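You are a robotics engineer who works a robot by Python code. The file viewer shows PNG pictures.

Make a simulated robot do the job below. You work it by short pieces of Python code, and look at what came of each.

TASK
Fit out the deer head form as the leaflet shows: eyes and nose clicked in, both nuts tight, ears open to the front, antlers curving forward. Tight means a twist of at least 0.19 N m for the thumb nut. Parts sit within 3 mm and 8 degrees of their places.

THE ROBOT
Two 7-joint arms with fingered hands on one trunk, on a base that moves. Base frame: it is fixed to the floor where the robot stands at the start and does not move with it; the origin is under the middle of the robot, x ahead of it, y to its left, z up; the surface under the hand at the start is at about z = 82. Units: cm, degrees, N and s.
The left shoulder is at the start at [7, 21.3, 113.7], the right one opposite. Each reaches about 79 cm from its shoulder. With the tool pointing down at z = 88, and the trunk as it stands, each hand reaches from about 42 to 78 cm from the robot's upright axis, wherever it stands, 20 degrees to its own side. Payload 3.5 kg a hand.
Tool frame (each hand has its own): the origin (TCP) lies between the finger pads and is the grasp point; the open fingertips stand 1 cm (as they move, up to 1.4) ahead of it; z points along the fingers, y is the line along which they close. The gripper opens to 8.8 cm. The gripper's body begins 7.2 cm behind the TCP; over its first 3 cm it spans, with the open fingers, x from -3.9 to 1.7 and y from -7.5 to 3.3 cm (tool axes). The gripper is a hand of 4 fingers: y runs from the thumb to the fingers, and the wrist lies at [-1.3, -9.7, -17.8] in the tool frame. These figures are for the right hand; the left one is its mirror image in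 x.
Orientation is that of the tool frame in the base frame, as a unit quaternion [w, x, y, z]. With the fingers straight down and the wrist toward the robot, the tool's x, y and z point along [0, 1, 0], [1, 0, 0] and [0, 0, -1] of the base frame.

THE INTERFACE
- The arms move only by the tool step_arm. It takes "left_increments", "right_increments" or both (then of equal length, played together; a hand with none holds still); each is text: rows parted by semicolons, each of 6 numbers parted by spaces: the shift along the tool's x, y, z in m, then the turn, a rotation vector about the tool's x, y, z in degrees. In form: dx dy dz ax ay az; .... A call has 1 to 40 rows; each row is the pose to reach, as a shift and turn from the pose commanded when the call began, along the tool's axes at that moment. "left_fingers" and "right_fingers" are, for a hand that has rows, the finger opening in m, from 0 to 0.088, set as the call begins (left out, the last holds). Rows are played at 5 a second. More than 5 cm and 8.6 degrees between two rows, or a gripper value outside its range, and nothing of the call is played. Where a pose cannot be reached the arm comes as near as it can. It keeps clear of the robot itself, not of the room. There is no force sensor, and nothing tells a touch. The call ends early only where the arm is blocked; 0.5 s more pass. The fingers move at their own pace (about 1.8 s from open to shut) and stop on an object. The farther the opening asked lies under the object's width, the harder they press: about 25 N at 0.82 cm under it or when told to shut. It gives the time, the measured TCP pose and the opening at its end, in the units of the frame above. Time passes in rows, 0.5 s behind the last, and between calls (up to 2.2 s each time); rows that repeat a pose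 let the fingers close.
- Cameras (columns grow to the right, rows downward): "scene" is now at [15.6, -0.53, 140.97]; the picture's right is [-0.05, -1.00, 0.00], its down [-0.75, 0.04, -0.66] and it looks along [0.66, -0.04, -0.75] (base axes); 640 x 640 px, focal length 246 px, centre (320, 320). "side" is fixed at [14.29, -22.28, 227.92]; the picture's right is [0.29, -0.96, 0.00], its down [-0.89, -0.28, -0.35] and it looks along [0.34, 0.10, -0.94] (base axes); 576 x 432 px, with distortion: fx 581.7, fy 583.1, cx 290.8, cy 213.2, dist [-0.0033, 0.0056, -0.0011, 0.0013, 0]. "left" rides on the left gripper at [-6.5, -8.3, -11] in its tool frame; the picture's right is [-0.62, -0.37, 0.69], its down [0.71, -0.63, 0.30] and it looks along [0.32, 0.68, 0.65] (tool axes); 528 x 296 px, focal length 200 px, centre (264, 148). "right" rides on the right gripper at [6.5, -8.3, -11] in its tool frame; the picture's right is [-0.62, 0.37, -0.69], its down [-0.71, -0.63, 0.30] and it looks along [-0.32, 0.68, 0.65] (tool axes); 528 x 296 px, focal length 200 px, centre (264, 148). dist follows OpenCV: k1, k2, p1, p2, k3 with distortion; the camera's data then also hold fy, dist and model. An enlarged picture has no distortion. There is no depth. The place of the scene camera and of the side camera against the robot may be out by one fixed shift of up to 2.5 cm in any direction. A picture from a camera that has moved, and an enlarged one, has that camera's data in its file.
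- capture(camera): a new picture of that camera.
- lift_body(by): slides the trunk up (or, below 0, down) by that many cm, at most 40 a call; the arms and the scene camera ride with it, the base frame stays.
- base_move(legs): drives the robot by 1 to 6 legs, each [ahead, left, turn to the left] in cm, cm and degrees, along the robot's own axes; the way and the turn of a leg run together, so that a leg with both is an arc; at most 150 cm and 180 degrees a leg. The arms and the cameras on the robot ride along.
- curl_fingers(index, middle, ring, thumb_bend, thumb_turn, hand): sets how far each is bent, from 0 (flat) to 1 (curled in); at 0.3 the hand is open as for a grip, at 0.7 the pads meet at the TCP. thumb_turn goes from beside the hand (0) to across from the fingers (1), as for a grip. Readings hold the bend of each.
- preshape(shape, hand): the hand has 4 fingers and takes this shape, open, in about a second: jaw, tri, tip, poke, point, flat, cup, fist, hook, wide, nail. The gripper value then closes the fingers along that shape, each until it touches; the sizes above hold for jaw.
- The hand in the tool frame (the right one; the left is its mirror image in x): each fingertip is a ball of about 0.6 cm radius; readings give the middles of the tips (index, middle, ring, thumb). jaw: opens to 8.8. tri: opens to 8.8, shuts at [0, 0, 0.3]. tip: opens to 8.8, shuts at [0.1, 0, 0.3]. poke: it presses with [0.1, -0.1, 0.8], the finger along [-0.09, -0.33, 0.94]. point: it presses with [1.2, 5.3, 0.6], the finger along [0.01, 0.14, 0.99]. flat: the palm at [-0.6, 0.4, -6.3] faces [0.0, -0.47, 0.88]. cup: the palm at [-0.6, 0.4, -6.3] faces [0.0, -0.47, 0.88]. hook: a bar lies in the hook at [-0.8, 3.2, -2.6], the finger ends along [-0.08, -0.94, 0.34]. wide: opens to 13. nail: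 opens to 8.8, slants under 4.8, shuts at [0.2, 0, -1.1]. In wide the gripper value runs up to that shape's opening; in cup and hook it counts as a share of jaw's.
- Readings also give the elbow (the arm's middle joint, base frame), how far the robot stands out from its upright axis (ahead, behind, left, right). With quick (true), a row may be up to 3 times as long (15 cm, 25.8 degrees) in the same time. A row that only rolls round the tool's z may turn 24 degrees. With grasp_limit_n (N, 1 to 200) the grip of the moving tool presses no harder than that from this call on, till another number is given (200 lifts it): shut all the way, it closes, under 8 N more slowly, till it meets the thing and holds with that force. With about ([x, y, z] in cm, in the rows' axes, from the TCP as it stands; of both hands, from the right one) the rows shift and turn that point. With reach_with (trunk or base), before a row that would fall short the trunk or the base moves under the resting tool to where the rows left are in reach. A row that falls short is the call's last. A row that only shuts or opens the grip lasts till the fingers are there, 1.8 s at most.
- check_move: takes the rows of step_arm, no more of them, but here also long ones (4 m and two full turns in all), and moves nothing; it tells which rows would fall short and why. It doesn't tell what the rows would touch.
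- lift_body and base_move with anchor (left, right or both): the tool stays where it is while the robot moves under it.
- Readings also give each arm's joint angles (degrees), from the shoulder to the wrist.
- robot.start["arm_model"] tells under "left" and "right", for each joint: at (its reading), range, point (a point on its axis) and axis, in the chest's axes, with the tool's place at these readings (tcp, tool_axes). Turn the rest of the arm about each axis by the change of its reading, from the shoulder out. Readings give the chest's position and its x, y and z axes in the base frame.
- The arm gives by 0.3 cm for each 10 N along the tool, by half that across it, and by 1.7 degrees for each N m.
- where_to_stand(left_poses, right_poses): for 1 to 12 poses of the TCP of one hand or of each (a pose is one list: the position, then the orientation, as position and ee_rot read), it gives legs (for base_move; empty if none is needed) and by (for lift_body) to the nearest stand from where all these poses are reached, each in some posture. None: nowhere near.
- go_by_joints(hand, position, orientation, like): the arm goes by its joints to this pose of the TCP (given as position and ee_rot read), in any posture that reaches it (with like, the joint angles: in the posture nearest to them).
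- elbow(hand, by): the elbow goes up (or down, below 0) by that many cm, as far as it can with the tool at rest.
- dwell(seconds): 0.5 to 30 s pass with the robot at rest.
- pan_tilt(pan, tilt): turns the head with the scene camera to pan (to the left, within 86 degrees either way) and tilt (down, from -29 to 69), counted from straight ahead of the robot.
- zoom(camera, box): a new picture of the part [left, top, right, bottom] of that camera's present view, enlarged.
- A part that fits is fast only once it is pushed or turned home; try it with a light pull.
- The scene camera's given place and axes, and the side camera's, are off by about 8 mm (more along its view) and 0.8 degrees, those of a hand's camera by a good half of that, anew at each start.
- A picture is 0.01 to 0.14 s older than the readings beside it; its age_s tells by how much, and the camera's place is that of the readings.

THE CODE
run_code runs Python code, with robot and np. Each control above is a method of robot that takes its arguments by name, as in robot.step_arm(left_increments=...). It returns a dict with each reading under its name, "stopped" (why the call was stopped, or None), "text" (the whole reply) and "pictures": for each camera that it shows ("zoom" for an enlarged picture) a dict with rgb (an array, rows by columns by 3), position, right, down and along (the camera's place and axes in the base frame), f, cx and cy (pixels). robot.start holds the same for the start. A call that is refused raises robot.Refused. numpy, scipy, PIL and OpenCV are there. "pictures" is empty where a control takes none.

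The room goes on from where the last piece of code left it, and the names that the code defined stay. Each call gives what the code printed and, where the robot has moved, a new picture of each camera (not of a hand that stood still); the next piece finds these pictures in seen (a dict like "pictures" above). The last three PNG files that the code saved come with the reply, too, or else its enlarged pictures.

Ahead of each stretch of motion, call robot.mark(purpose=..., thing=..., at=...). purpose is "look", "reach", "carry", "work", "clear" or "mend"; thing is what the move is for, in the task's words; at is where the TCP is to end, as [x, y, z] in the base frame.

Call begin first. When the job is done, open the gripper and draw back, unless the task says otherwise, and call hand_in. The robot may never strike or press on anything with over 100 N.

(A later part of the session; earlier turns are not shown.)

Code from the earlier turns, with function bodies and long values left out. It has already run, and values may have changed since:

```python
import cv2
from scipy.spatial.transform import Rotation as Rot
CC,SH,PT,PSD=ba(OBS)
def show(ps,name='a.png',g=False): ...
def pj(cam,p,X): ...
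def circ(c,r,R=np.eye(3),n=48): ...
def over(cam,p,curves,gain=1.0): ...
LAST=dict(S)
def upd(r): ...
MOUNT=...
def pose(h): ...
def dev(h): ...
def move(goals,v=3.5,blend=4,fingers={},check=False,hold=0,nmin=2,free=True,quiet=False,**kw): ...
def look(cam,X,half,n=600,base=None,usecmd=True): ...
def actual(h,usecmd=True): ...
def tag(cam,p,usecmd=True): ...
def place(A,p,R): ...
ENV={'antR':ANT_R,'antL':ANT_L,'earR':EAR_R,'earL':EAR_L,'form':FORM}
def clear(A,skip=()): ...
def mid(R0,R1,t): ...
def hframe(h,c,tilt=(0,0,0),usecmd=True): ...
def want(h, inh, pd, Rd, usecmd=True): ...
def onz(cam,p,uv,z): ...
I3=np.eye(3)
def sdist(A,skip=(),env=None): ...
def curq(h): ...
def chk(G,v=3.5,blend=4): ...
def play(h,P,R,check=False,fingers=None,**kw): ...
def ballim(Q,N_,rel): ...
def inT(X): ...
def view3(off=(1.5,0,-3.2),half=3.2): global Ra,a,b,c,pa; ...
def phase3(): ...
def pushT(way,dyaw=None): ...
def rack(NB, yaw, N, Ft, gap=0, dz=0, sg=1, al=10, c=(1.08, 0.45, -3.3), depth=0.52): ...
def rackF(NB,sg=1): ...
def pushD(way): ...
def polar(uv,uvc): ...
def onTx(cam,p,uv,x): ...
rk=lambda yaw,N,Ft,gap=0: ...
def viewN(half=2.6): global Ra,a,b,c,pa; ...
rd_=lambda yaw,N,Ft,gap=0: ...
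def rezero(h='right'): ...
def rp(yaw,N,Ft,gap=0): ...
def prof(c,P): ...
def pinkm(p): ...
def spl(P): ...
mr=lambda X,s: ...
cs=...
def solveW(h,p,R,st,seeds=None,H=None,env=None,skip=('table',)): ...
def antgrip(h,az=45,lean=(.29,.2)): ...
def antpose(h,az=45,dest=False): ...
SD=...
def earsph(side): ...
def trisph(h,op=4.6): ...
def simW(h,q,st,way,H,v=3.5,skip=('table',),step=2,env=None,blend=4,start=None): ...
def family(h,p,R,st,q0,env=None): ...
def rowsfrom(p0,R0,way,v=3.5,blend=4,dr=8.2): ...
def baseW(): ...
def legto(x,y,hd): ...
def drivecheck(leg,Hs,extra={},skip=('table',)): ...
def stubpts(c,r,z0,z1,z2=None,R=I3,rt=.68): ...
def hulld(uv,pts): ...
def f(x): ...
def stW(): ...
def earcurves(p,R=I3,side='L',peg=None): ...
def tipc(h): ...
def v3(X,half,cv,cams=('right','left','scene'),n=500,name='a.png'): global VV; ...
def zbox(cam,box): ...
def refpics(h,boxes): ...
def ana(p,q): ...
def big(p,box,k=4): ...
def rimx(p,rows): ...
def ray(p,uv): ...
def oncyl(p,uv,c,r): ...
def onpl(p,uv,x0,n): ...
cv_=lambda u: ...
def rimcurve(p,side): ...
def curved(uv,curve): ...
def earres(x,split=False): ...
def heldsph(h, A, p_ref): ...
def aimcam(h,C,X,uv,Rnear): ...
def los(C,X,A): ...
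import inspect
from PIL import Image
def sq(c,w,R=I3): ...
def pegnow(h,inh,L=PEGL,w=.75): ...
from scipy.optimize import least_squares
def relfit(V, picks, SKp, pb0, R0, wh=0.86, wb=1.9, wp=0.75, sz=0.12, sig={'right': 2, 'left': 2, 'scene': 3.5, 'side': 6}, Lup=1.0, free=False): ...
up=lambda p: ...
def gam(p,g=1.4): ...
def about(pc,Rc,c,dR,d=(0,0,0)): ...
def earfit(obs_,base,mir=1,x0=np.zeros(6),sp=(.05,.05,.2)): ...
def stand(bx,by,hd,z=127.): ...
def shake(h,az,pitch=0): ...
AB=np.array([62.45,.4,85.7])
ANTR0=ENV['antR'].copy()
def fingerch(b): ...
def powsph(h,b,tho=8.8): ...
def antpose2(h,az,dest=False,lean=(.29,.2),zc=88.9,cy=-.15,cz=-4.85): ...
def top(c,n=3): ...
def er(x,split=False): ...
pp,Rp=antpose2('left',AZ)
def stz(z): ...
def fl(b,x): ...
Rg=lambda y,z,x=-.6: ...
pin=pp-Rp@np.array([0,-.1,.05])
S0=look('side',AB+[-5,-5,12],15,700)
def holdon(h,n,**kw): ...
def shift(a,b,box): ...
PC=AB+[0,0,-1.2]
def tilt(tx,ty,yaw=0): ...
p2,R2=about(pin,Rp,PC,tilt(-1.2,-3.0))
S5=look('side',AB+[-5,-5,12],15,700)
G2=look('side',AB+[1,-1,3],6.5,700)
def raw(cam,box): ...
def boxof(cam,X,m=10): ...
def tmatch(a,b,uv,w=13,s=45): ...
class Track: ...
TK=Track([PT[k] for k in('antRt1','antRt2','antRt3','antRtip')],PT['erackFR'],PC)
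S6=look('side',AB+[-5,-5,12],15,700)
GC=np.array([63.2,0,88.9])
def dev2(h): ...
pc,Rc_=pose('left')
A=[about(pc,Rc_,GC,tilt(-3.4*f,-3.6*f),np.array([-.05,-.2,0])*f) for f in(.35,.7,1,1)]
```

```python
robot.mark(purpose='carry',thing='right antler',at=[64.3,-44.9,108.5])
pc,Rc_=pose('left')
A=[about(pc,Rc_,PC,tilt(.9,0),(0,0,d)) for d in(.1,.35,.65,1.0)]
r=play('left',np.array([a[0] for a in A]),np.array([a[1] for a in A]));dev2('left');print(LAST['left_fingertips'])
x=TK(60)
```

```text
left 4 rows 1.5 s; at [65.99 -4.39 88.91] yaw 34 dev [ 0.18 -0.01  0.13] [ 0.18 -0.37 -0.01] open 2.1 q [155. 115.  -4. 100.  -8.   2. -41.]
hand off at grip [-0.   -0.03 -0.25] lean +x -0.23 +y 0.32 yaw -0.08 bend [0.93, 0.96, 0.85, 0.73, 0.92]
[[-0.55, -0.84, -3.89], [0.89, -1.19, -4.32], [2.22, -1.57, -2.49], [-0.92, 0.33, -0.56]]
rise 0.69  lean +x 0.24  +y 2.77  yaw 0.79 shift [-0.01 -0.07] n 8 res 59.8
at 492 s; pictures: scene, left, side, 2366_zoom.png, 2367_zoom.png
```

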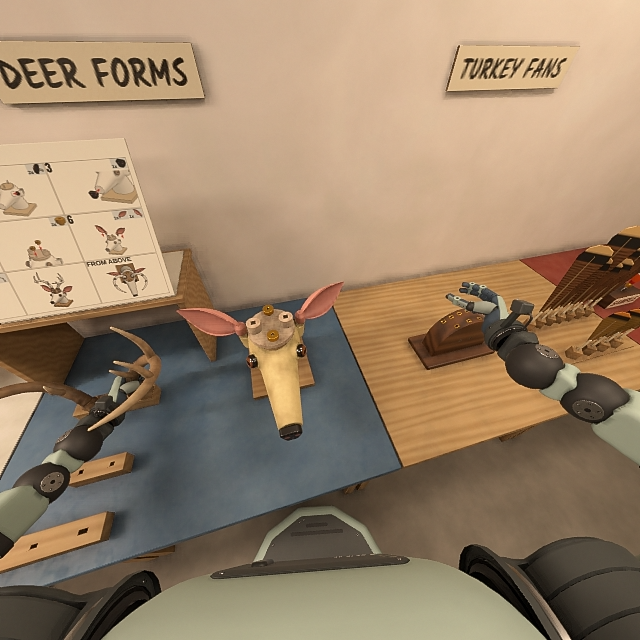

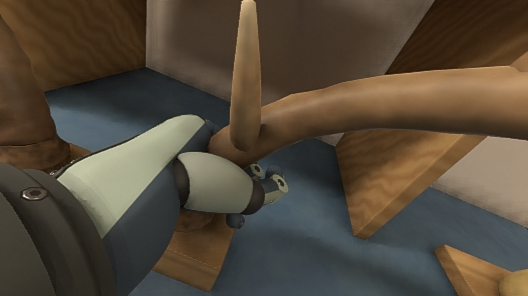

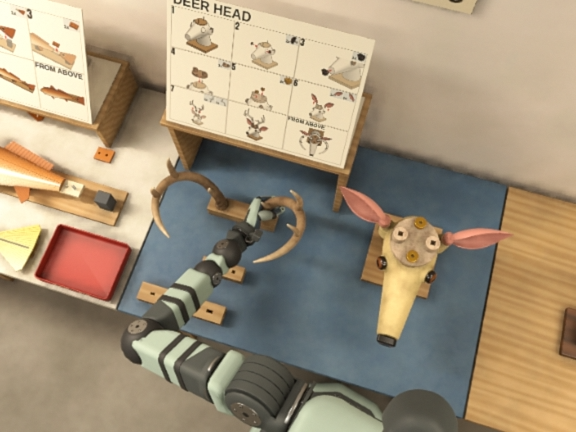

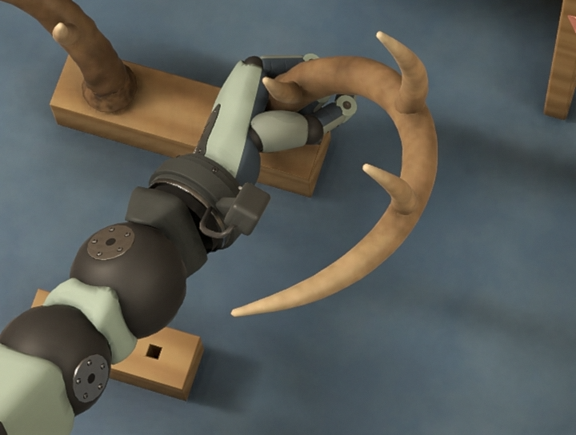

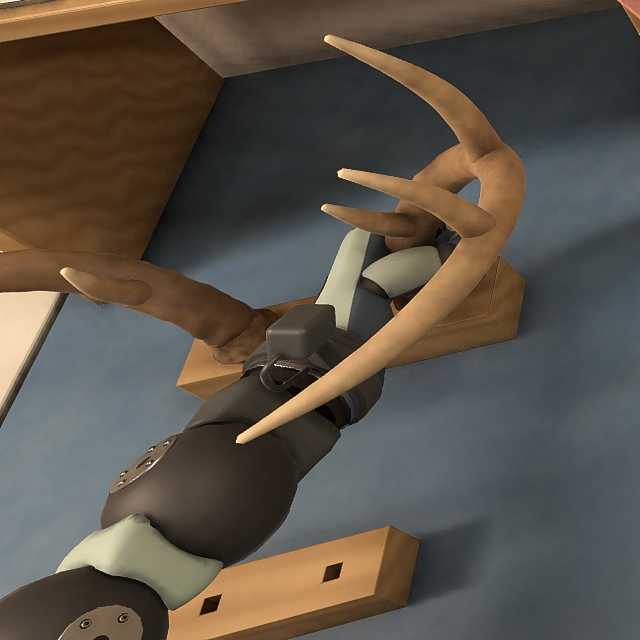

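```python
pc,Rc_=pose('left')
A=[about(pc,Rc_,PC+[0,0,.5],tilt(.6*f,-1.7*f),(0,0,d)) for f,d in((.7,.1),(1,.4),(1,.8),(1,1.3))]
r=play('left',np.array([a[0] for a in A]),np.array([a[1] for a in A]));dev2('left')
x=TK(80);dz=(actual('left',False)[0]-pose('left')[0])[2]
if dz>-.4:
    pc,Rc_=pose('left');r=play('left',np.array([pc+[0,0,d] for d in(.5,1.1,1.7)]),np.array([Rc_]*3));dev2('left')
print(LAST['left_fingertips'])
show([gam(look('left',AB+[0,0,2],4,700)),gam(look('scene',AB+[0,0,2],4,700))])
```

```text
left 4 rows 1.2 s; at [66.03 -4.5  90.02] yaw 34 dev [-0.01 -0.03  0.02] [ 0.03 -0.48  0.14] open 2.1 q [154. 112.  -2. 102.  -8.   4. -40.]
hand off at grip [ 0.05 -0.06 -0.06] lean +x -0.38 +y 0.38 yaw -0.03 bend [0.93, 0.96, 0.87, 0.73, 0.92]
rise 2.03  lean +x 0.83  +y 1.08  yaw 2.43 shift [-0.04  0.  ] n 8 res 79.8
left 3 rows 1.1 s; at [66.03 -4.5  91.72] yaw 34 dev [ 0.25 -0.03 -0.08] [ 0.06  0.01 -0.01] open 2.1 q [148. 109.   3. 105.  -8.   6. -37.]
hand off at grip [-0.09  0.15 -0.13] lean +x 0.05 +y -0.03 yaw 0.00 bend [0.93, 0.97, 0.88, 0.73, 0.92]
[[-0.55, -0.84, -3.89], [0.89, -1.42, -4.46], [2.42, -1.89, -3.18], [-0.92, 0.33, -0.56]]
at 495 s; pictures: scene, left, side, a.png
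```

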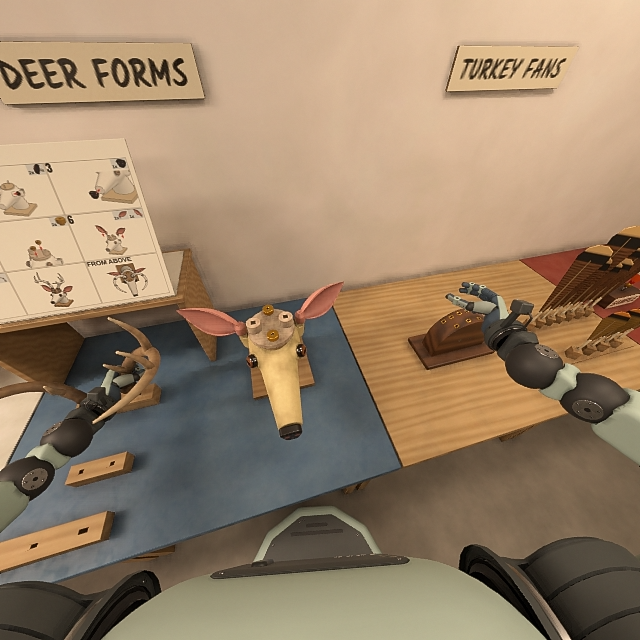

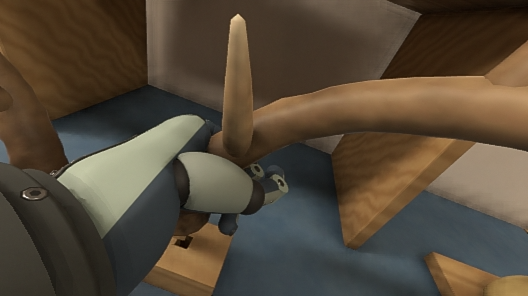

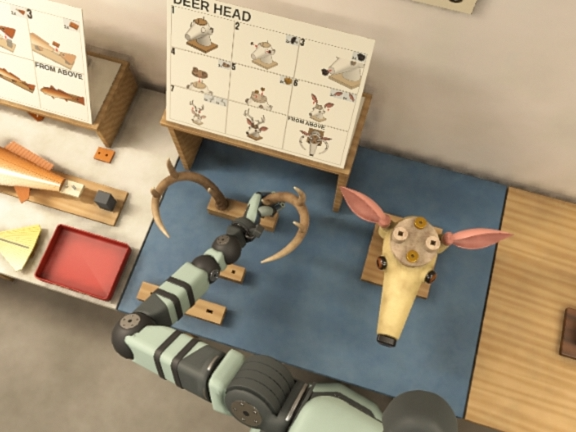

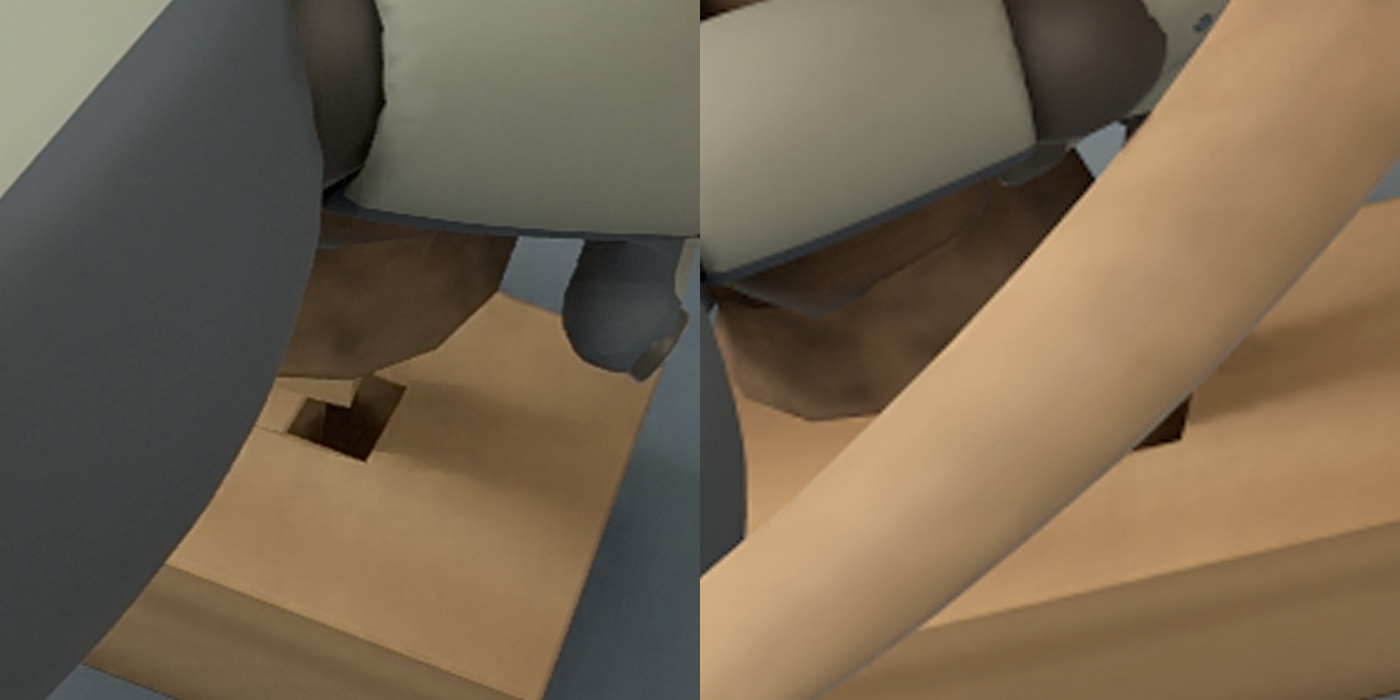

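```python
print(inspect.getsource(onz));A1=look('left',AB+[0,0,2],4,700)
cs=[onz(A1,u,85.65) if True else None for u in((407,386),(367,461),(287,431))];print(np.round(cs,2),PT['arackFR'])
AT={k:PT['antR'+k].copy() for k in('t1','t2','t3','tip')}
def tipsheet(Xs,cams=('side','scene','left'),half=2.2,n=300):
    global TS
    TS={};rows=[]
    for c in cams:
        row=[]
        for k,X in Xs.items():
            try: TS[(c,k)]=look(c,X,half,n);im=over(c,TS[(c,k)],[X],1.4)
            except Exception as e: im=np.zeros((n,n,3),np.uint8)
            cv2.putText(im,c+' '+k,(3,14),0,.5,(255,255,255),1);row.append(im)
        rows.append(np.hstack(row))
    Image.fromarray(np.vstack(rows)).save('a.png')
Rg_=tilt(.8,1.1,5);Xs={k:PC+Rg_@(X-PC)+[0,0,3.7] for k,X in AT.items()}
tipsheet(Xs)
```

```text
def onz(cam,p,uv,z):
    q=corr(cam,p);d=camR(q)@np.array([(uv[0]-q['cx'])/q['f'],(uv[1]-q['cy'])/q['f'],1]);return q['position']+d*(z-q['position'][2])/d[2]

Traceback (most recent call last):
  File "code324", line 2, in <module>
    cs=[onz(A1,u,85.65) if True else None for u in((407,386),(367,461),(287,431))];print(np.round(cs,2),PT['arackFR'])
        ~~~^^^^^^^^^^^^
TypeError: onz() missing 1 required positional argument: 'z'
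at 495 s; pictures: 2379_zoom.png
```

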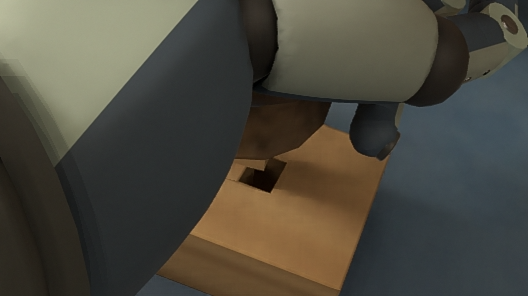

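```python
cs=[onz('left',A1,u,85.65) for u in((407,386),(367,461),(287,431))];print(np.round(cs,2),PT['arackFR'])
AT={k:PT['antR'+k].copy() for k in('t1','t2','t3','tip')}
def tipsheet(Xs,cams=('side','scene','left'),half=2.2,n=300):
    global TS
    TS={};rows=[]
    for c in cams:
        row=[]
        for k,X in Xs.items():
            try: TS[(c,k)]=look(c,X,half,n);im=over(c,TS[(c,k)],[X],1.4)
            except Exception as e: im=np.zeros((n,n,3),np.uint8)
            cv2.putText(im,c+' '+k,(3,14),0,.5,(255,255,255),1);row.append(im)
        rows.append(np.hstack(row))
    Image.fromarray(np.vstack(rows)).save('a.png')
Rg_=tilt(.8,1.1,5);Xs={k:PC+Rg_@(X-PC)+[0,0,3.7] for k,X in AT.items()}
tipsheet(Xs)
```

```text
[[63.38 -0.04 85.65]
 [62.35 -0.05 85.65]
 [62.34  0.99 85.65]] [60.39 -3.01 85.76]
at 495 s; pictures: a.png
```

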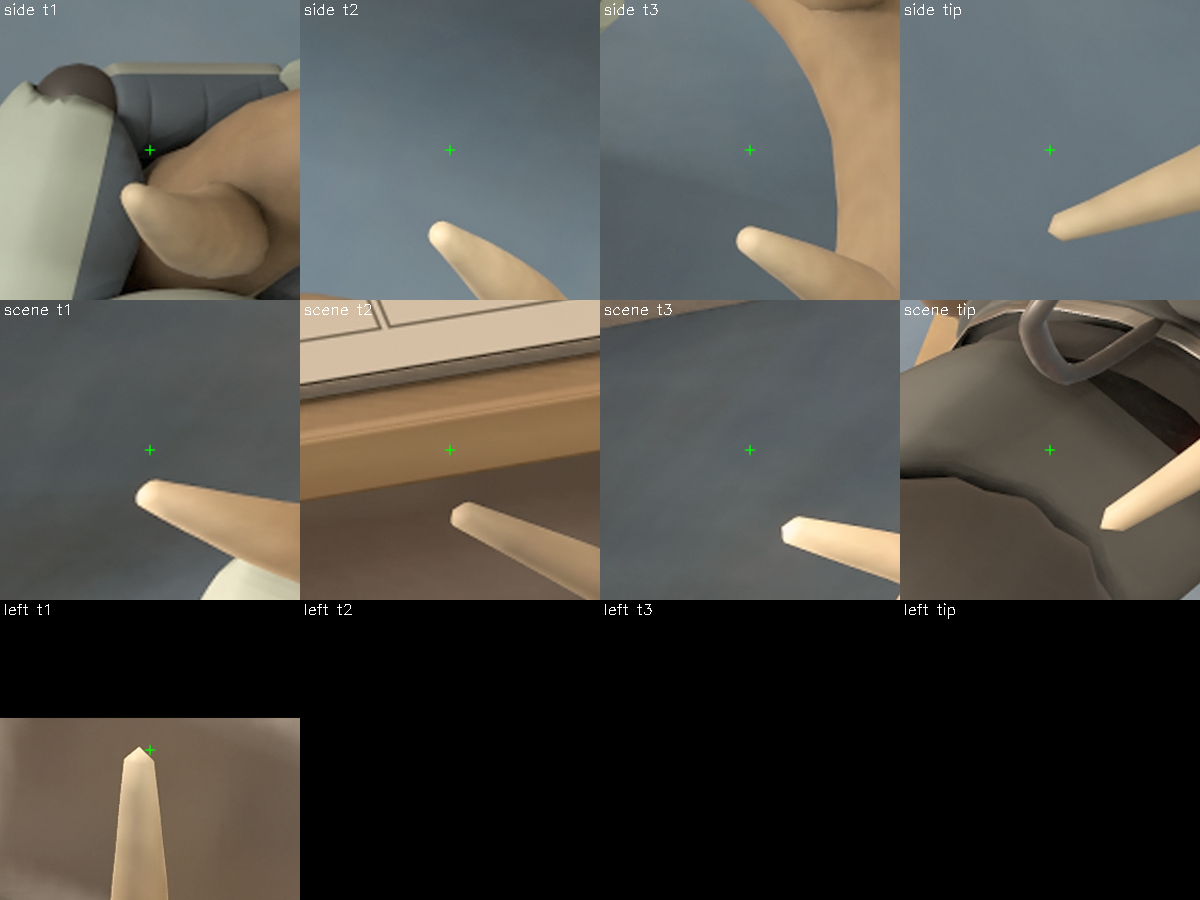

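```python
OR=np.array([62.77,.47,85.76]);PCr=OR+[0,0,-1.2]
AM={k:PCr+tilt(.85,1.15)@(X-PCr)-OR for k,X in AT.items()}
def antfit(picks,p0,R0=I3,extra=None,mir=1,n=300,sp=3):
    Mm=np.array([1,mir,1.]);sg={'side':5,'scene':6,'left':6,'right':6}
    def res(x):
        R=tilt(*x[3:6])@R0;o=[((pj(c,TS[(c,k)],p0+x[:3]+R@(AM[k]*Mm))[0]-np.array(uv)%n)/sg[c]) for (c,k),uv in picks.items()]
        if extra: o.append(extra(p0+x[:3],R,x[6]))
        return np.r_[np.concatenate(o),x[:3]/sp,(x[6]-2.4)/.5]
    s=least_squares(res,np.r_[np.zeros(6),2.4]);C=np.sqrt(np.diag(np.linalg.inv(s.jac.T@s.jac)));R=tilt(*s.x[3:6])@R0;w=Rot.from_matrix(R).as_rotvec(degrees=True)
    print('origin',np.round(p0+s.x[:3],2),'lean +x %.2f +y %.2f yaw %.2f'%(w[1],-w[0],w[2]),'L',round(s.x[6],2),'+-',np.round(C,2));print(np.round(s.fun,1));return p0+s.x[:3],R,s.x[6]
pk={('side','t1'):(137,198),('side','t2'):(443,236),('side','t3'):(750,241),('side','tip'):(1057,227),('scene','t1'):(138,495),('scene','t2'):(452,518),('scene','t3'):(783,533),('scene','tip'):(1101,527),('left','t1'):(139,752)}
pn,Rn,L=antfit(pk,OR+[0,0,3.7])
pn,Rn,L=antfit(pk,OR+[0,0,3.7],extra=lambda p,R,L:(pj('left',A1,p+R@[-.5,-.5,-L])[0]-(350,407))/4)
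A2=look('left',pn+[0,0,-1.8],1.6,700);show([gam(A2,1.6),over('left',A2,[sq(pn+Rn@[0,0,-L],1.0,Rn),sq(OR,1.04)],1.6)],g=True)
```

```text
origin [62.65  0.74 89.5 ] lean +x -3.08 +y -1.16 yaw 5.87 L 2.4 +- [0.1  0.08 0.06 0.28 0.23 0.2  0.5 ]
[-0.  -0.4  0.1  0.1  0.  -0.   0.1  0.8  0.2 -0.4  0.4 -0.2 -0.6 -0.4 -0.   0.1 -0.6  0.2 -0.   0.1  0.   0. ]
origin [62.63  0.73 89.5 ] lean +x -3.00 +y -1.15 yaw 5.88 L 2.67 +- [0.09 0.05 0.06 0.24 0.14 0.2  0.24]
[-0.1 -0.2  0.1  0.1  0.1 -0.1  0.1  0.8  0.2 -0.2  0.4 -0.2 -0.6 -0.4 -0.1  0.1 -0.6  0.3  0.  -0.1 -0.   0.1  0.   0.5]
at 495 s; pictures: a.png
```

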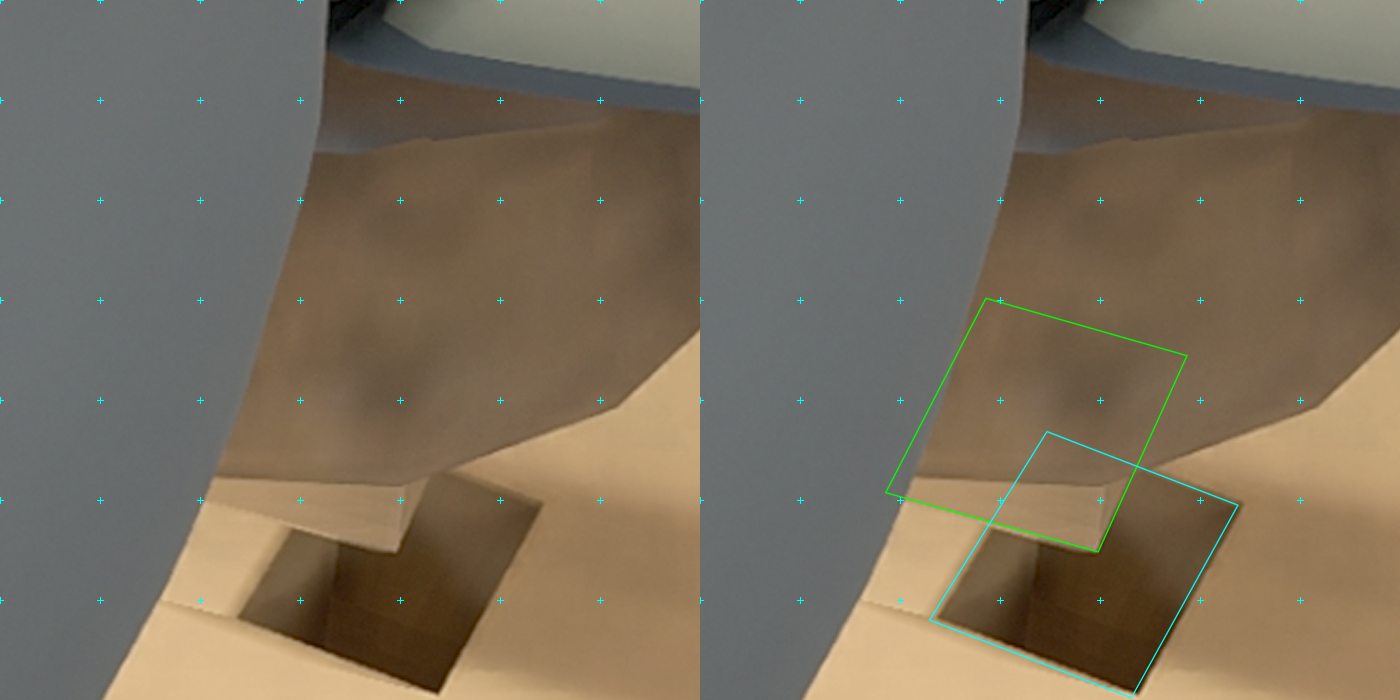

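```python
pa,Ra=actual('left');INH=np.r_[Ra.T@(pn-pa),Rot.from_matrix(Ra.T@Rn).as_rotvec(degrees=True)];APL=2.67
ANTU=np.c_[(ANTR0[:,:3]-PCr)@tilt(.85,1.15).T+PCr-OR,ANTR0[:,3]];ANTU=np.vstack([ANTU,[[0,0,-1,.7],[0,0,-2.1,.65]]])
ENV.pop('antR',None)
HA=np.vstack([powsph('left',.93,4),heldsph('left',ANTU,np.zeros(3))])
BR=PT['bossR'].copy();pq,Rq=want('left',INH,BR+[0,0,APL+1.3],I3);print(BR,pq,Rq)
pc,Rc_=pose('left')
w2=[(pc+[-.3,-.8,5],mid(Rc_,Rq,.2)),(pc+[-1.5,-5,14],mid(Rc_,Rq,.6)),(np.array([63.5,-17,115.]),Rq),(pq+[-.3,8,3.5],Rq),(pq+[0,0,2.5],Rq),(pq,Rq)]
q4=simW('left',curq('left'),stW(),w2,HA,step=2,v=2.6,start=pose('left'))
out=chk({'left':w2},v=2.6)
print('seated',top(clear(place(powsph('left',.93,4),pq-[0,0,APL+1.3],Rq))),'open',top(clear(place(powsph('left',.4,7),pq-[0,0,APL+1.3],Rq))))
print('to right hand',min(np.linalg.norm(place(HA,p_,R_)[:,None,:3]-place(trisph('right'),*pose('right'))[None,:,:3],axis=2).min() for p_,R_ in zip(*out['left'])))
K4=refpics('left',[[200,0,360,180],[330,50,528,190]])
```

```text
[ 60.67 -40.08 106.18] [ 63.64 -45.6  112.32] [[-0.24  0.88  0.41]
 [ 0.33  0.47 -0.82]
 [-0.91 -0.06 -0.4 ]]
  1 [66. -5. 93.] [147. 107.   4. 105.  -8.   7. -35.] err 0.0 mg 23 elb [ 23.  13. 110.] hand arack 2.0 arm antL 6.3
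  3 [66. -6. 97.] [131. 103.  24. 112.  -4.  10. -29.] err 0.0 mg 32 elb [ 23.  14. 113.] hand shelf 5.3 arm antL 6.5
  5 [ 65.  -7. 101.] [127. 105.  39. 119.   8.  13. -25.] err 0.0 mg 25 elb [ 22.  14. 114.] hand shelf 5.2 arm antL 9.2
  7 [ 65. -10. 106.] [126. 104.  50. 124.  19.  17. -17.] err 0.0 mg 20 elb [ 23.  14. 115.] hand shelf 4.3 arm antL 13.0
  9 [ 64. -13. 110.] [127. 100.  58. 128.  28.  20.  -7.] err 0.0 mg 16 elb [ 24.  14. 116.] hand earL 5.1 arm antL 16.5
  11 [ 64. -16. 114.] [129.  94.  64. 131.  37.  22.   5.] err 0.0 mg 13 elb [ 27.  14. 119.] hand leaflet 6.3 arm antL 18.9
  13 [ 63. -20. 115.] [128.  84.  67. 133.  40.  27.  15.] err 0.0 mg 11 elb [ 30.  13. 122.] hand earL 5.6 arm antL 19.7
  15 [ 63. -25. 115.] [126.  73.  68. 134.  43.  35.  27.] err 0.0 mg 10 elb [ 35.  10. 125.] hand earL 5.3 arm earL 20.2
  17 [ 63. -30. 116.] [125.  60.  69. 133.  48.  40.  40.] err 0.0 mg 11 elb [ 39.   6. 128.] hand earL 5.2 arm earL 19.6
  19 [ 63. -35. 116.] [125.  46.  70. 130.  54.  43.  53.] err 0.0 mg 14 elb [ 42.   0. 131.] hand plate 4.9 arm plate 18.2
  21 [ 63. -40. 115.] [124.  33.  70. 124.  58.  44.  62.] err 0.0 mg 20 elb [ 44.  -6. 133.] hand plate 4.2 arm plate 15.9
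  23 [ 64. -45. 114.] [122.  23.  70. 118.  60.  45.  68.] err 0.0 mg 24 elb [ 45. -11. 133.] hand plate 2.9 arm plate 13.9
  25 [ 64. -46. 112.] [120.  21.  67. 117.  58.  48.  69.] err 0.0 mg 26 elb [ 46. -12. 133.] hand plate 0.8 arm plate 12.1
25 rows: every row is in reach
seated [('plate', 1.1), ('earR', 2.9), ('form', 3.4)] open [('plate', 1.4), ('earR', 2.8), ('form', 3.0)]
to right hand 25.670490573382242
at 495 s; pictures: scene, side, 2392_zoom.png, 2393_zoom.png
```

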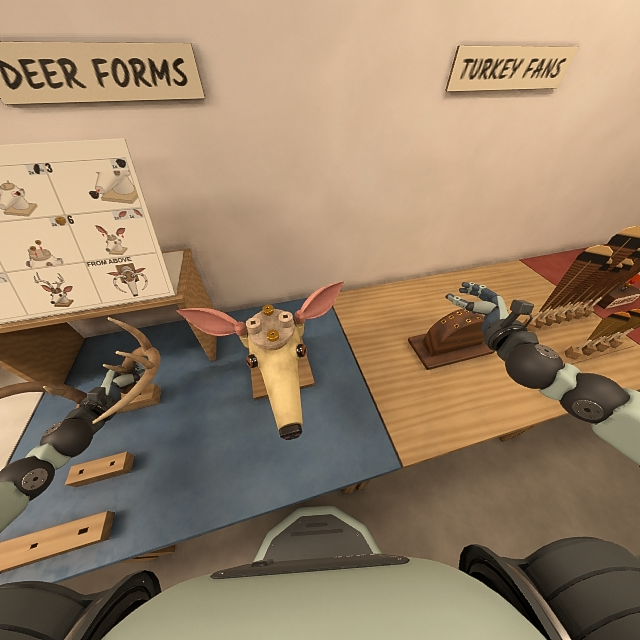

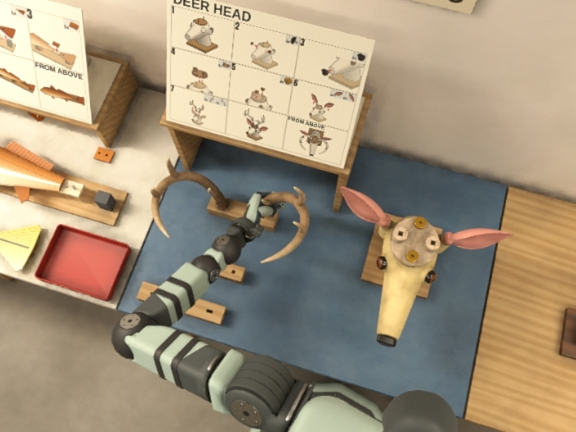

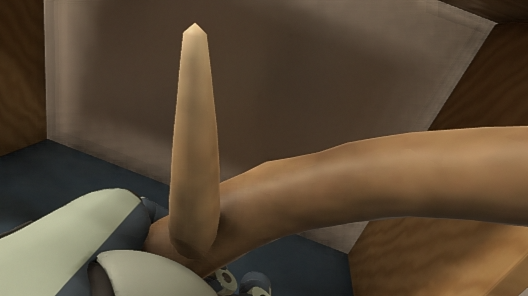

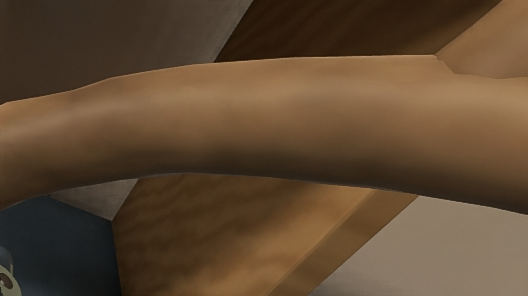

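```python
r=move({'left':w2},v=2.6);print(LAST['left_bend'],LAST['left_fingertips'])
K5=refpics('left',[[200,0,360,180],[330,50,528,190]])
p,R=hframe('left',INH[:3],INH[3:]);print(p-BR)
cv=[sq(BR,1.07),circ(BR,1.6),sq(p+R@[0,0,-APL],1.0,R),sq(p,1.0,R)]
v3(BR+[0,0,1],2.6,cv,cams=('left','scene'),n=700,name='b.png')
Image.fromarray(np.hstack([ana(a,b) for a,b in zip(K4,K5)])).save('a.png')
```

```text
left 25 rows; at [ 63.64 -45.6  112.32] dev(tool) [ 0.15  0.03 -0.05] [-0.1   0.21 -0.11] open 2.1
[0.93, 0.97, 0.89, 0.73, 0.92] [[-0.55, -0.84, -3.89], [0.89, -1.42, -4.46], [2.47, -1.98, -3.13], [-0.92, 0.33, -0.56]]
[0.08 0.01 4.03]
at 501 s; pictures: scene, left, side, b.png, a.png
```

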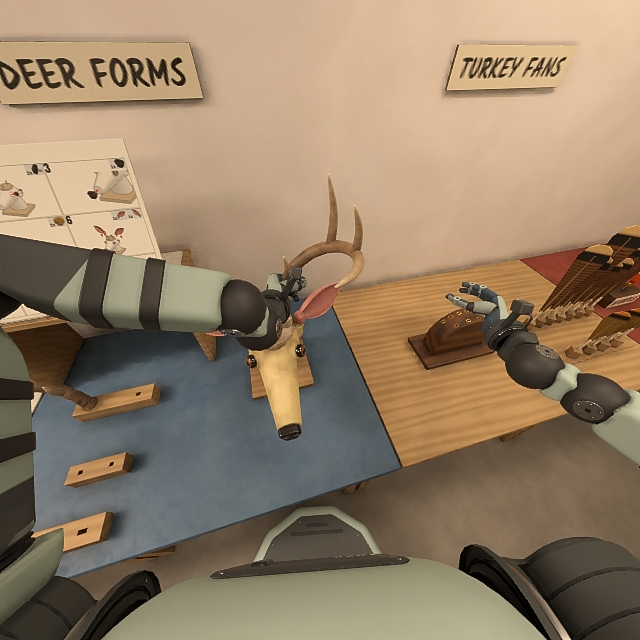

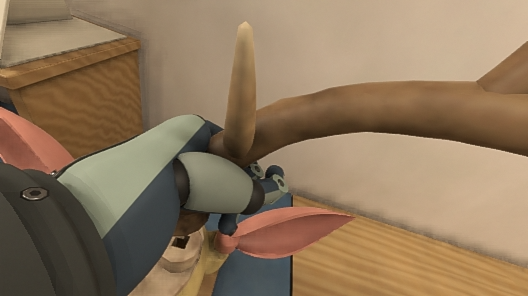

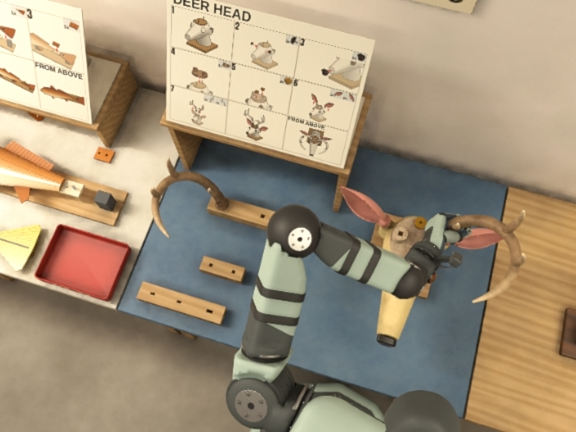

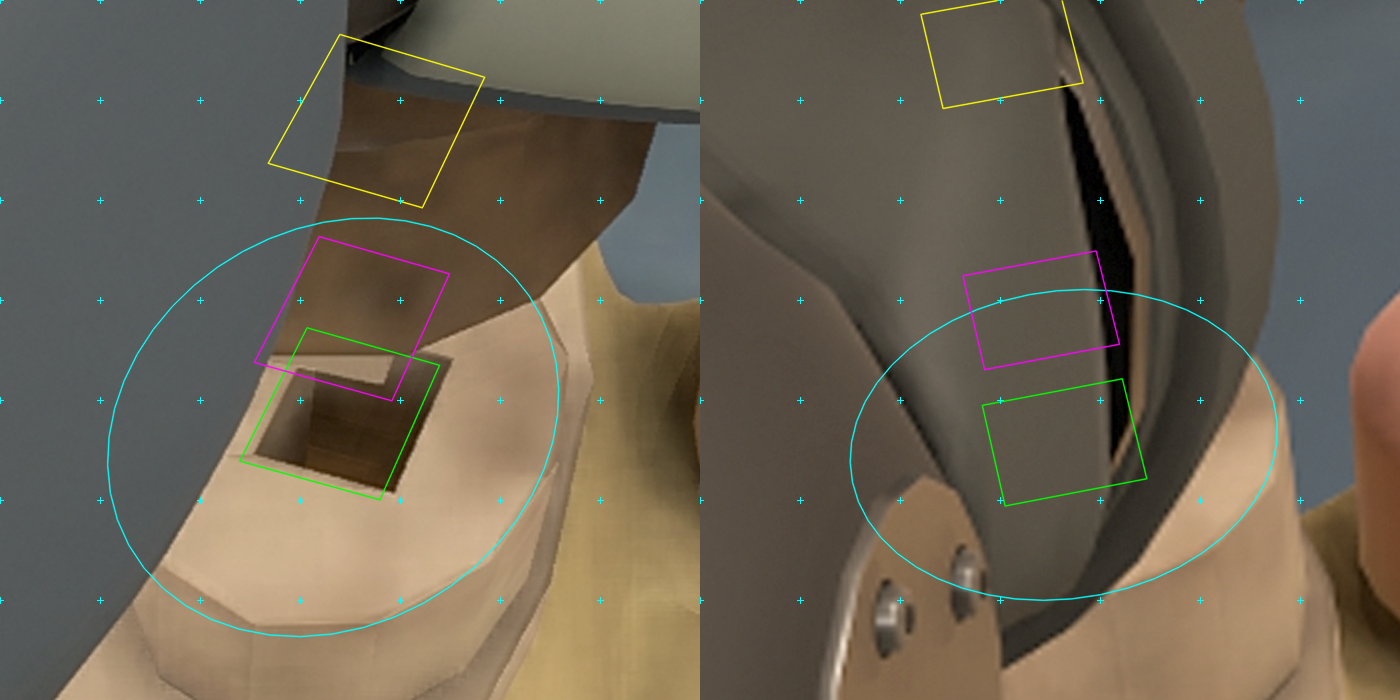

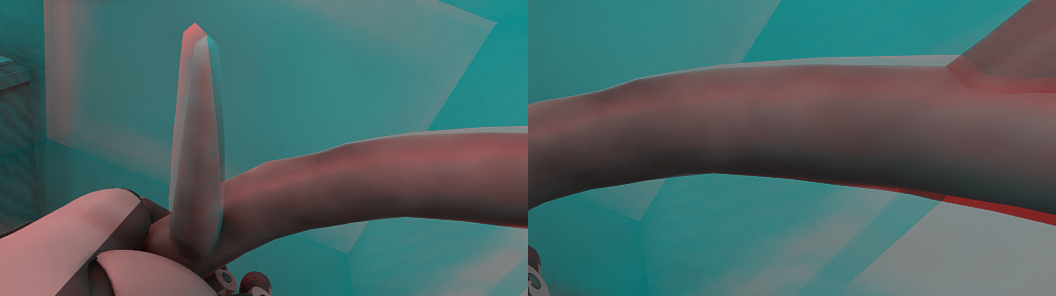

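```python
pr,Rr=pose('right');print(pr+Rr@MOUNT['right'][0])
ENVx=dict(ENV);ENVx['held']=place(HA,*pose('left'));HRt=trisph('right',4.6)
for C in([47,-68,113.],[49,-66,112.],[45,-68,112.],[51,-68,111.]):
  for uv in((90,150),(100,220),(140,120),(60,200)):
    p_,R_=aimcam('right',np.array(C),BR+[0,0,1],uv,Rr);a_=solveW('right',p_,R_,stW(),[curq('right')]+SD['right'])
    print(C,uv,np.round(p_,1),'turn',round(np.degrees(Rot.from_matrix(R_@Rr.T).magnitude())),'move',round(np.linalg.norm(p_-pr),1),'clr',round(sdist(place(HRt,p_,R_),(),ENVx).min(),1),a_ and a_[:3])
```

```text
[ 41.35 -74.5  119.83]
[47, -68, 113.0] (90, 150) [ 54.5 -60.8 101.9] turn 58 move 19.1 clr 10.3 (35, array([120.,  61.,  25., 109., -18., -14.,  -1.]), array([ 20., -84., 125.]))
[47, -68, 113.0] (100, 220) [ 56.4 -60.8 103.5] turn 46 move 18.7 clr 9.2 (32, array([116.,  60.,  25., 112., -29.,  -0.,   6.]), array([ 20., -84., 124.]))
[47, -68, 113.0] (140, 120) [ 52.4 -58.6 102.3] turn 69 move 20.9 clr 10.3 (39, array([118.,  57.,  24., 105., -24., -26.,   3.]), array([ 22., -83., 125.]))
[47, -68, 113.0] (60, 200) [ 56.1 -62.  102.4] turn 47 move 18.0 clr 10.5 (32, array([119.,  63.,  27., 112., -20.,  -2.,  -0.]), array([ 19., -85., 124.]))
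[49, -66, 112.0] (90, 150) [ 56.4 -58.4 101.1] turn 59 move 21.8 clr 7.6 (39, array([114.,  55.,  29., 105., -22., -13.,   1.]), array([ 23., -83., 124.]))
[49, -66, 112.0] (100, 220) [ 58.3 -58.3 102.6] turn 48 move 21.5 clr 6.3 (36, array([112.,  52.,  25., 108., -36.,   2.,   9.]), array([ 24., -82., 124.]))
[49, -66, 112.0] (140, 120) [ 54.3 -56.3 101.5] turn 70 move 23.3 clr 7.5 (43, array([113.,  50.,  26., 101., -30., -25.,   6.]), array([ 25., -82., 124.]))
[49, -66, 112.0] (60, 200) [ 58.  -59.6 101.5] turn 49 move 20.8 clr 7.6 (36, array([116.,  53.,  24., 108., -29.,   0.,   4.]), array([ 24., -83., 125.]))
[45, -68, 112.0] (90, 150) [ 53.3 -61.  101.3] turn 54 move 19.2 clr 11.6 (32, array([122.,  61.,  18., 112., -26.,  -9.,  -3.]), array([ 19., -84., 125.]))
[45, -68, 112.0] (100, 220) [ 55.2 -61.1 103. ] turn 43 move 18.4 clr 10.5 (28, array([114.,  63.,  24., 116., -34.,   3.,   1.]), array([ 19., -85., 122.]))
[45, -68, 112.0] (140, 120) [ 51.4 -58.8 101.7] turn 65 move 21.1 clr 11.4 (35, array([118.,  59.,  21., 109., -27., -22.,  -1.]), array([ 20., -84., 124.]))
[45, -68, 112.0] (60, 200) [ 54.8 -62.3 101.8] turn 43 move 17.9 clr 11.8 (28, array([117.,  66.,  25., 116., -24.,   2.,  -4.]), array([ 18., -85., 123.]))
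[51, -68, 111.0] (90, 150) [ 57.9 -59.4 100.5] turn 64 move 21.5 clr 7.3 (50, array([108.,  51.,  31.,  94., -29., -23.,   4.]), array([ 25., -82., 123.]))
[51, -68, 111.0] (100, 220) [ 59.6 -59.2 102.1] turn 53 move 21.4 clr 6.2 (45, array([106.,  50.,  28.,  98., -39.,  -9.,  13.]), array([ 26., -82., 122.]))
[51, -68, 111.0] (140, 120) [ 55.7 -57.6 100.9] turn 75 move 22.5 clr 7.1 (48, array([105.,  47.,  30.,  89., -36., -35.,   9.]), array([ 27., -81., 122.]))
[51, -68, 111.0] (60, 200) [ 59.6 -60.4 101. ] turn 53 move 20.8 clr 7.5 (47, array([110.,  49.,  25.,  97., -35., -10.,   8.]), array([ 26., -82., 124.]))
at 501 s; pictures: none, as the robot has not moved
```

```python
p_,R_=aimcam('right',np.array([45,-69,114.]),BR+[0,0,1],(70,215),Rr)
w=[(p_,R_)];out=chk({'right':w},v=3.5);print(min(sdist(place(HRt,a_,b_),(),ENVx).min() for a_,b_ in zip(*out['right'])))
robot.mark(purpose='look',thing='right antler',at=[round(float(a),1) for a in p_])
r=move({'right':w},v=3.5)
p,R=hframe('left',INH[:3],INH[3:])
cv=[sq(BR,1.07),circ(BR,1.6),sq(p+R@[0,0,-APL],1.0,R),sq(p,1.0,R)]
v3(BR+[0,0,1.2],2.2,cv,cams=('left','right'),n=700,name='b.png')
show([gam(VV['left']),gam(VV['right'])],'a.png',g=True)
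```

```text
7 rows: every row is in reach
12.390844404722229
right 7 rows; at [ 54.59 -63.36 103.59] dev(tool) [ 0.01  0.05 -0.05] [-0.07  0.28  0.2 ] open 4.61
at 503 s; pictures: scene, right, side, b.png, a.png
```

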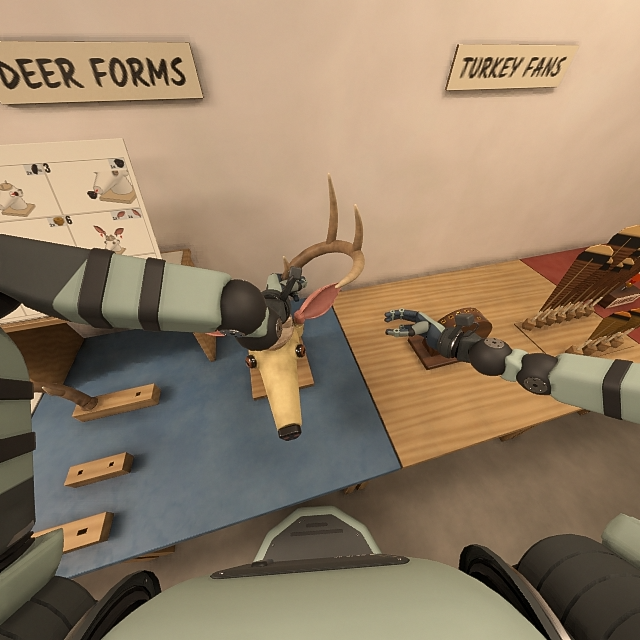

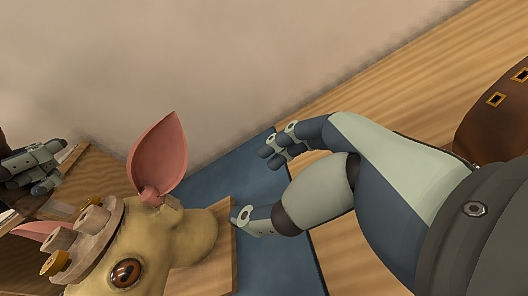

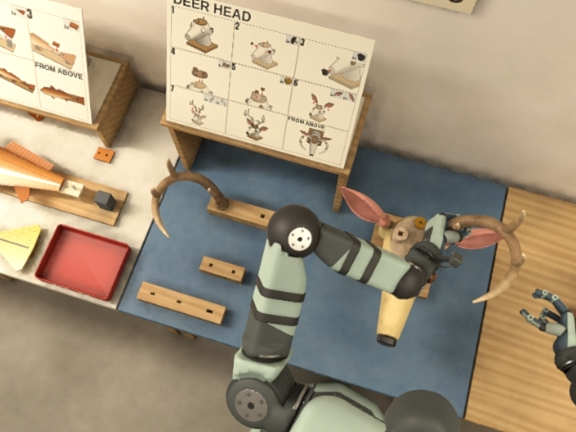

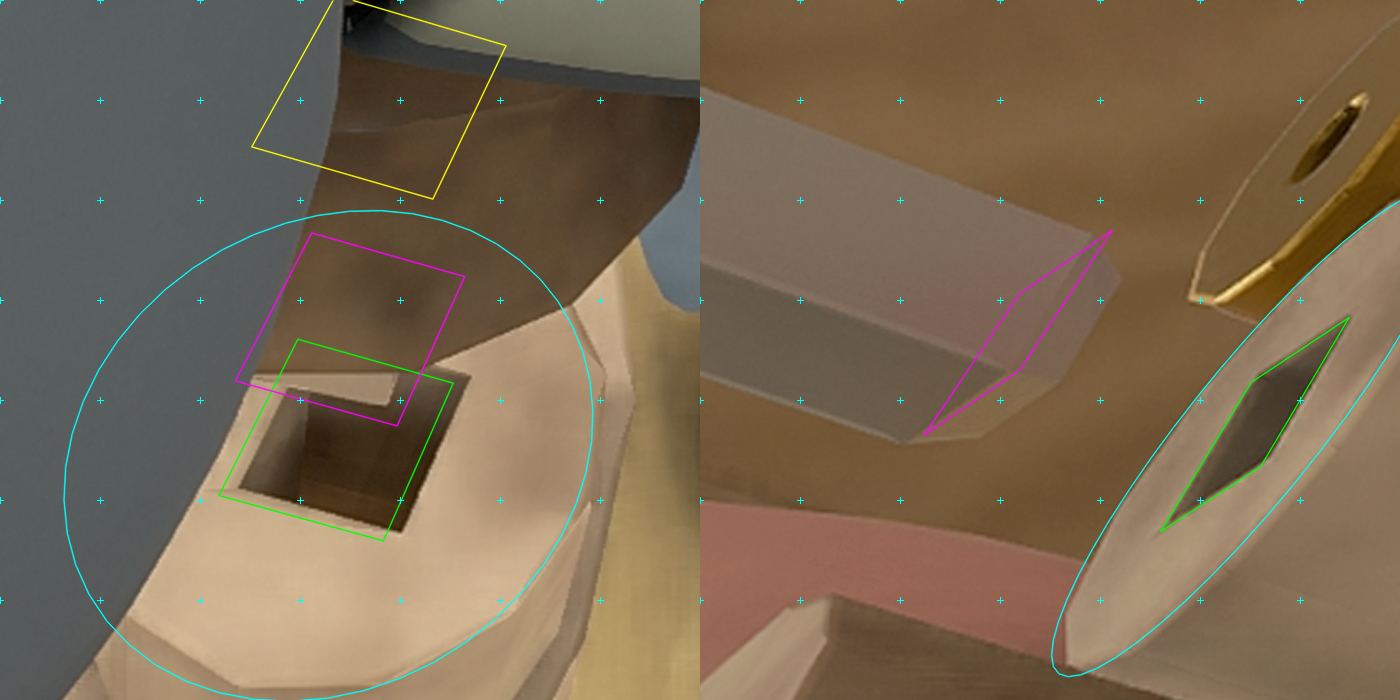

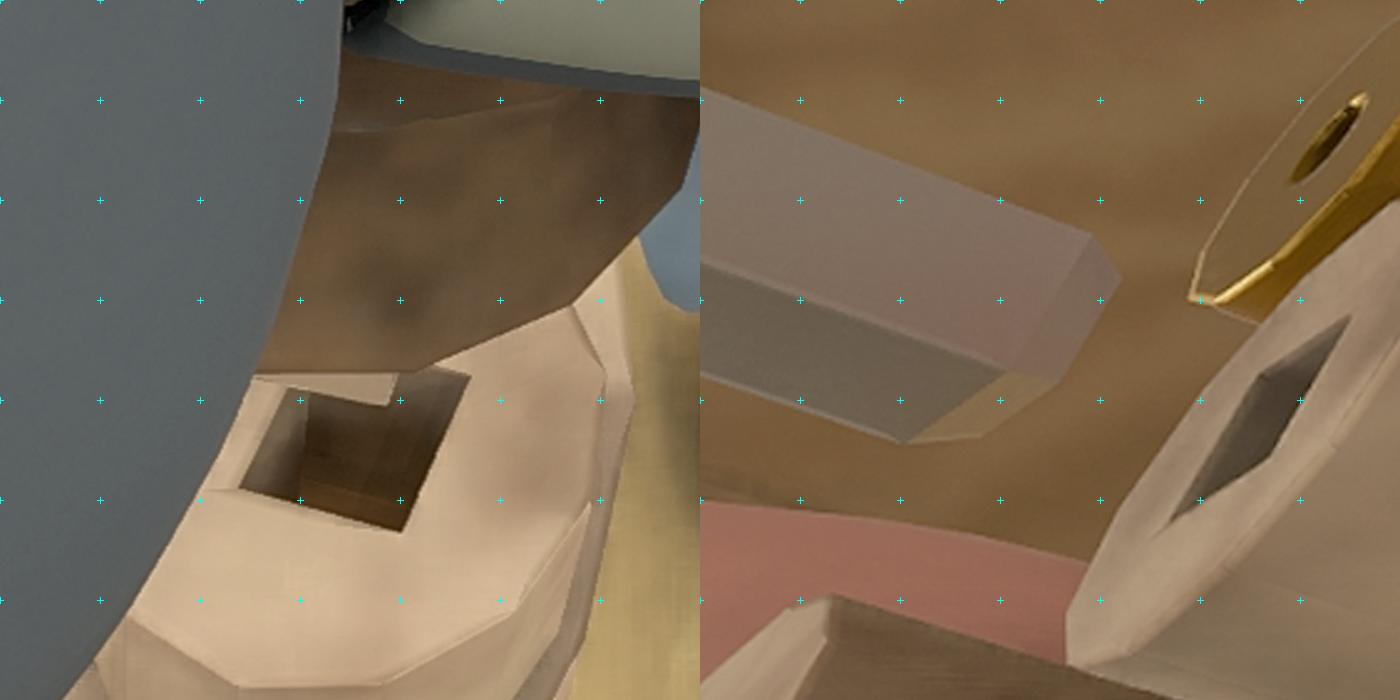

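```python
pk={'right':{'hole':{1:(652,315),2:(568,457),3:(466,526),0:(561,375)},'peg':{1:(392,234),2:(303,370),3:(202,443)},'edge':{1:(10,90),2:(10,267),3:(10,378)}},
    'left':{'hole':{1:(472,375),2:(403,533),3:(239,488)},'peg':{2:(387,406)}}}
off,x=relfit(VV,pk,BR,p+R@[0,0,-APL],R,wh=1.06,wp=1.0,sz=.3,Lup=2)
Rn=Rot.from_rotvec(np.radians(x[3:6])).as_matrix()@R
tipsheet({k:BR+off+Rn@(X+[0,0,APL]) for k,X in AM.items()},cams=('side','scene'))
```

```text
peg-socket [0.04 0.22 1.43] +- [0.01 0.01 0.01] turn [ 0.41 -0.02  2.58] dims [1.06 1.9  1.   0.03] rms 0.72
[ 1.3 -1.5 -0.4  1.2  0.9 -0.8 -1.8  0.7 -0.  -0.1 -0.3  1.   0.3 -0.3 -0.4  0.7 -0.4 -0.2  0.7 -0.3 -0.2  0.3 -0.1  0.3 -0.3 -0.   0.5  0.1  0.2 -0.1  2.
  0.   0.   0.1  0. ]
at 503 s; pictures: a.png
```

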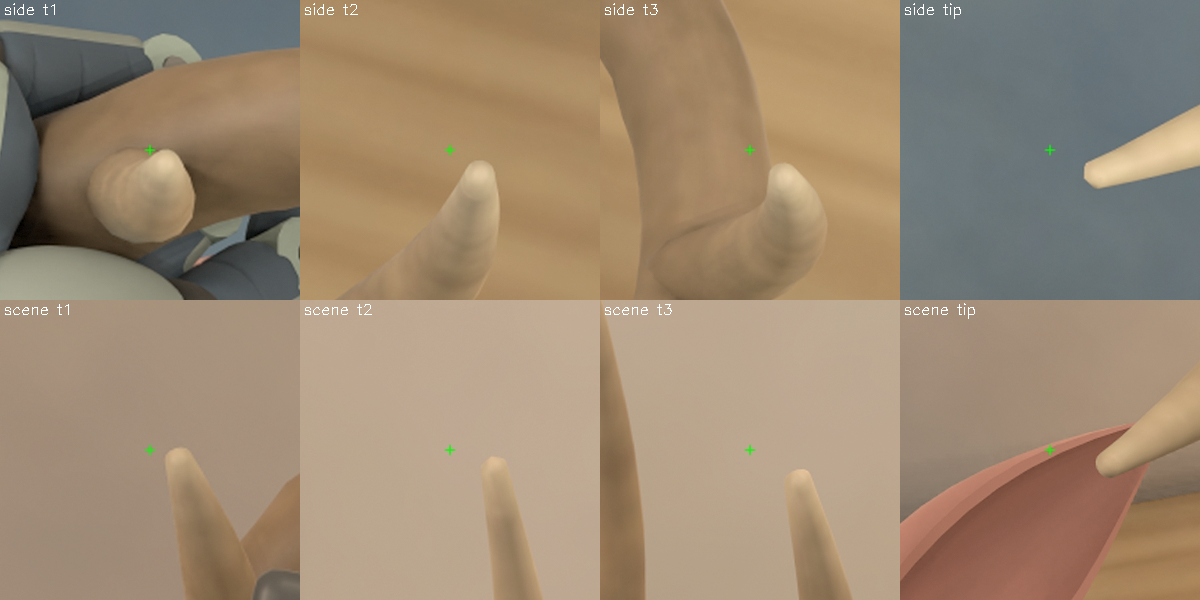

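```python
pb=BR+off
pk={('side','t1'):(165,164),('side','t2'):(480,175),('side','t3'):(784,177),('side','tip'):(1092,174),('scene','t1'):(178,452),('scene','t2'):(494,459),('scene','t3'):(800,470),('scene','tip'):(1101,466)}
pn,Rn,L=antfit(pk,pb+[0,0,APL],extra=lambda p,R,L:(p+R@[0,0,-L]-pb)/.08)
pn2,Rn2,L2=antfit(pk,pb+[0,0,APL])
```

```text
origin [ 60.69 -39.93 110.33] lean +x -0.88 +y -1.56 yaw 3.76 L 2.7 +- [0.06 0.06 0.06 0.22 0.2  0.26 0.1 ]
[ 0.8  0.4  0.5  0.1  0.6 -0.1 -0.2  0.8 -0.8  0.2 -0.6  0.6 -1.  -0.2 -0.3 -0.3  0.3  0.1  0.1 -0.  -0.   0.   0.6]
origin [ 60.76 -39.92 110.34] lean +x -1.07 +y -1.56 yaw 3.83 L 2.4 +- [0.13 0.13 0.07 0.38 0.36 0.28 0.5 ]
[ 0.9  0.   0.5  0.1  0.6 -0.  -0.1  0.8 -0.9 -0.1 -0.7  0.5 -0.9 -0.  -0.2 -0.1  0.  -0.   0.   0. ]
at 503 s; pictures: none, as the robot has not moved
```

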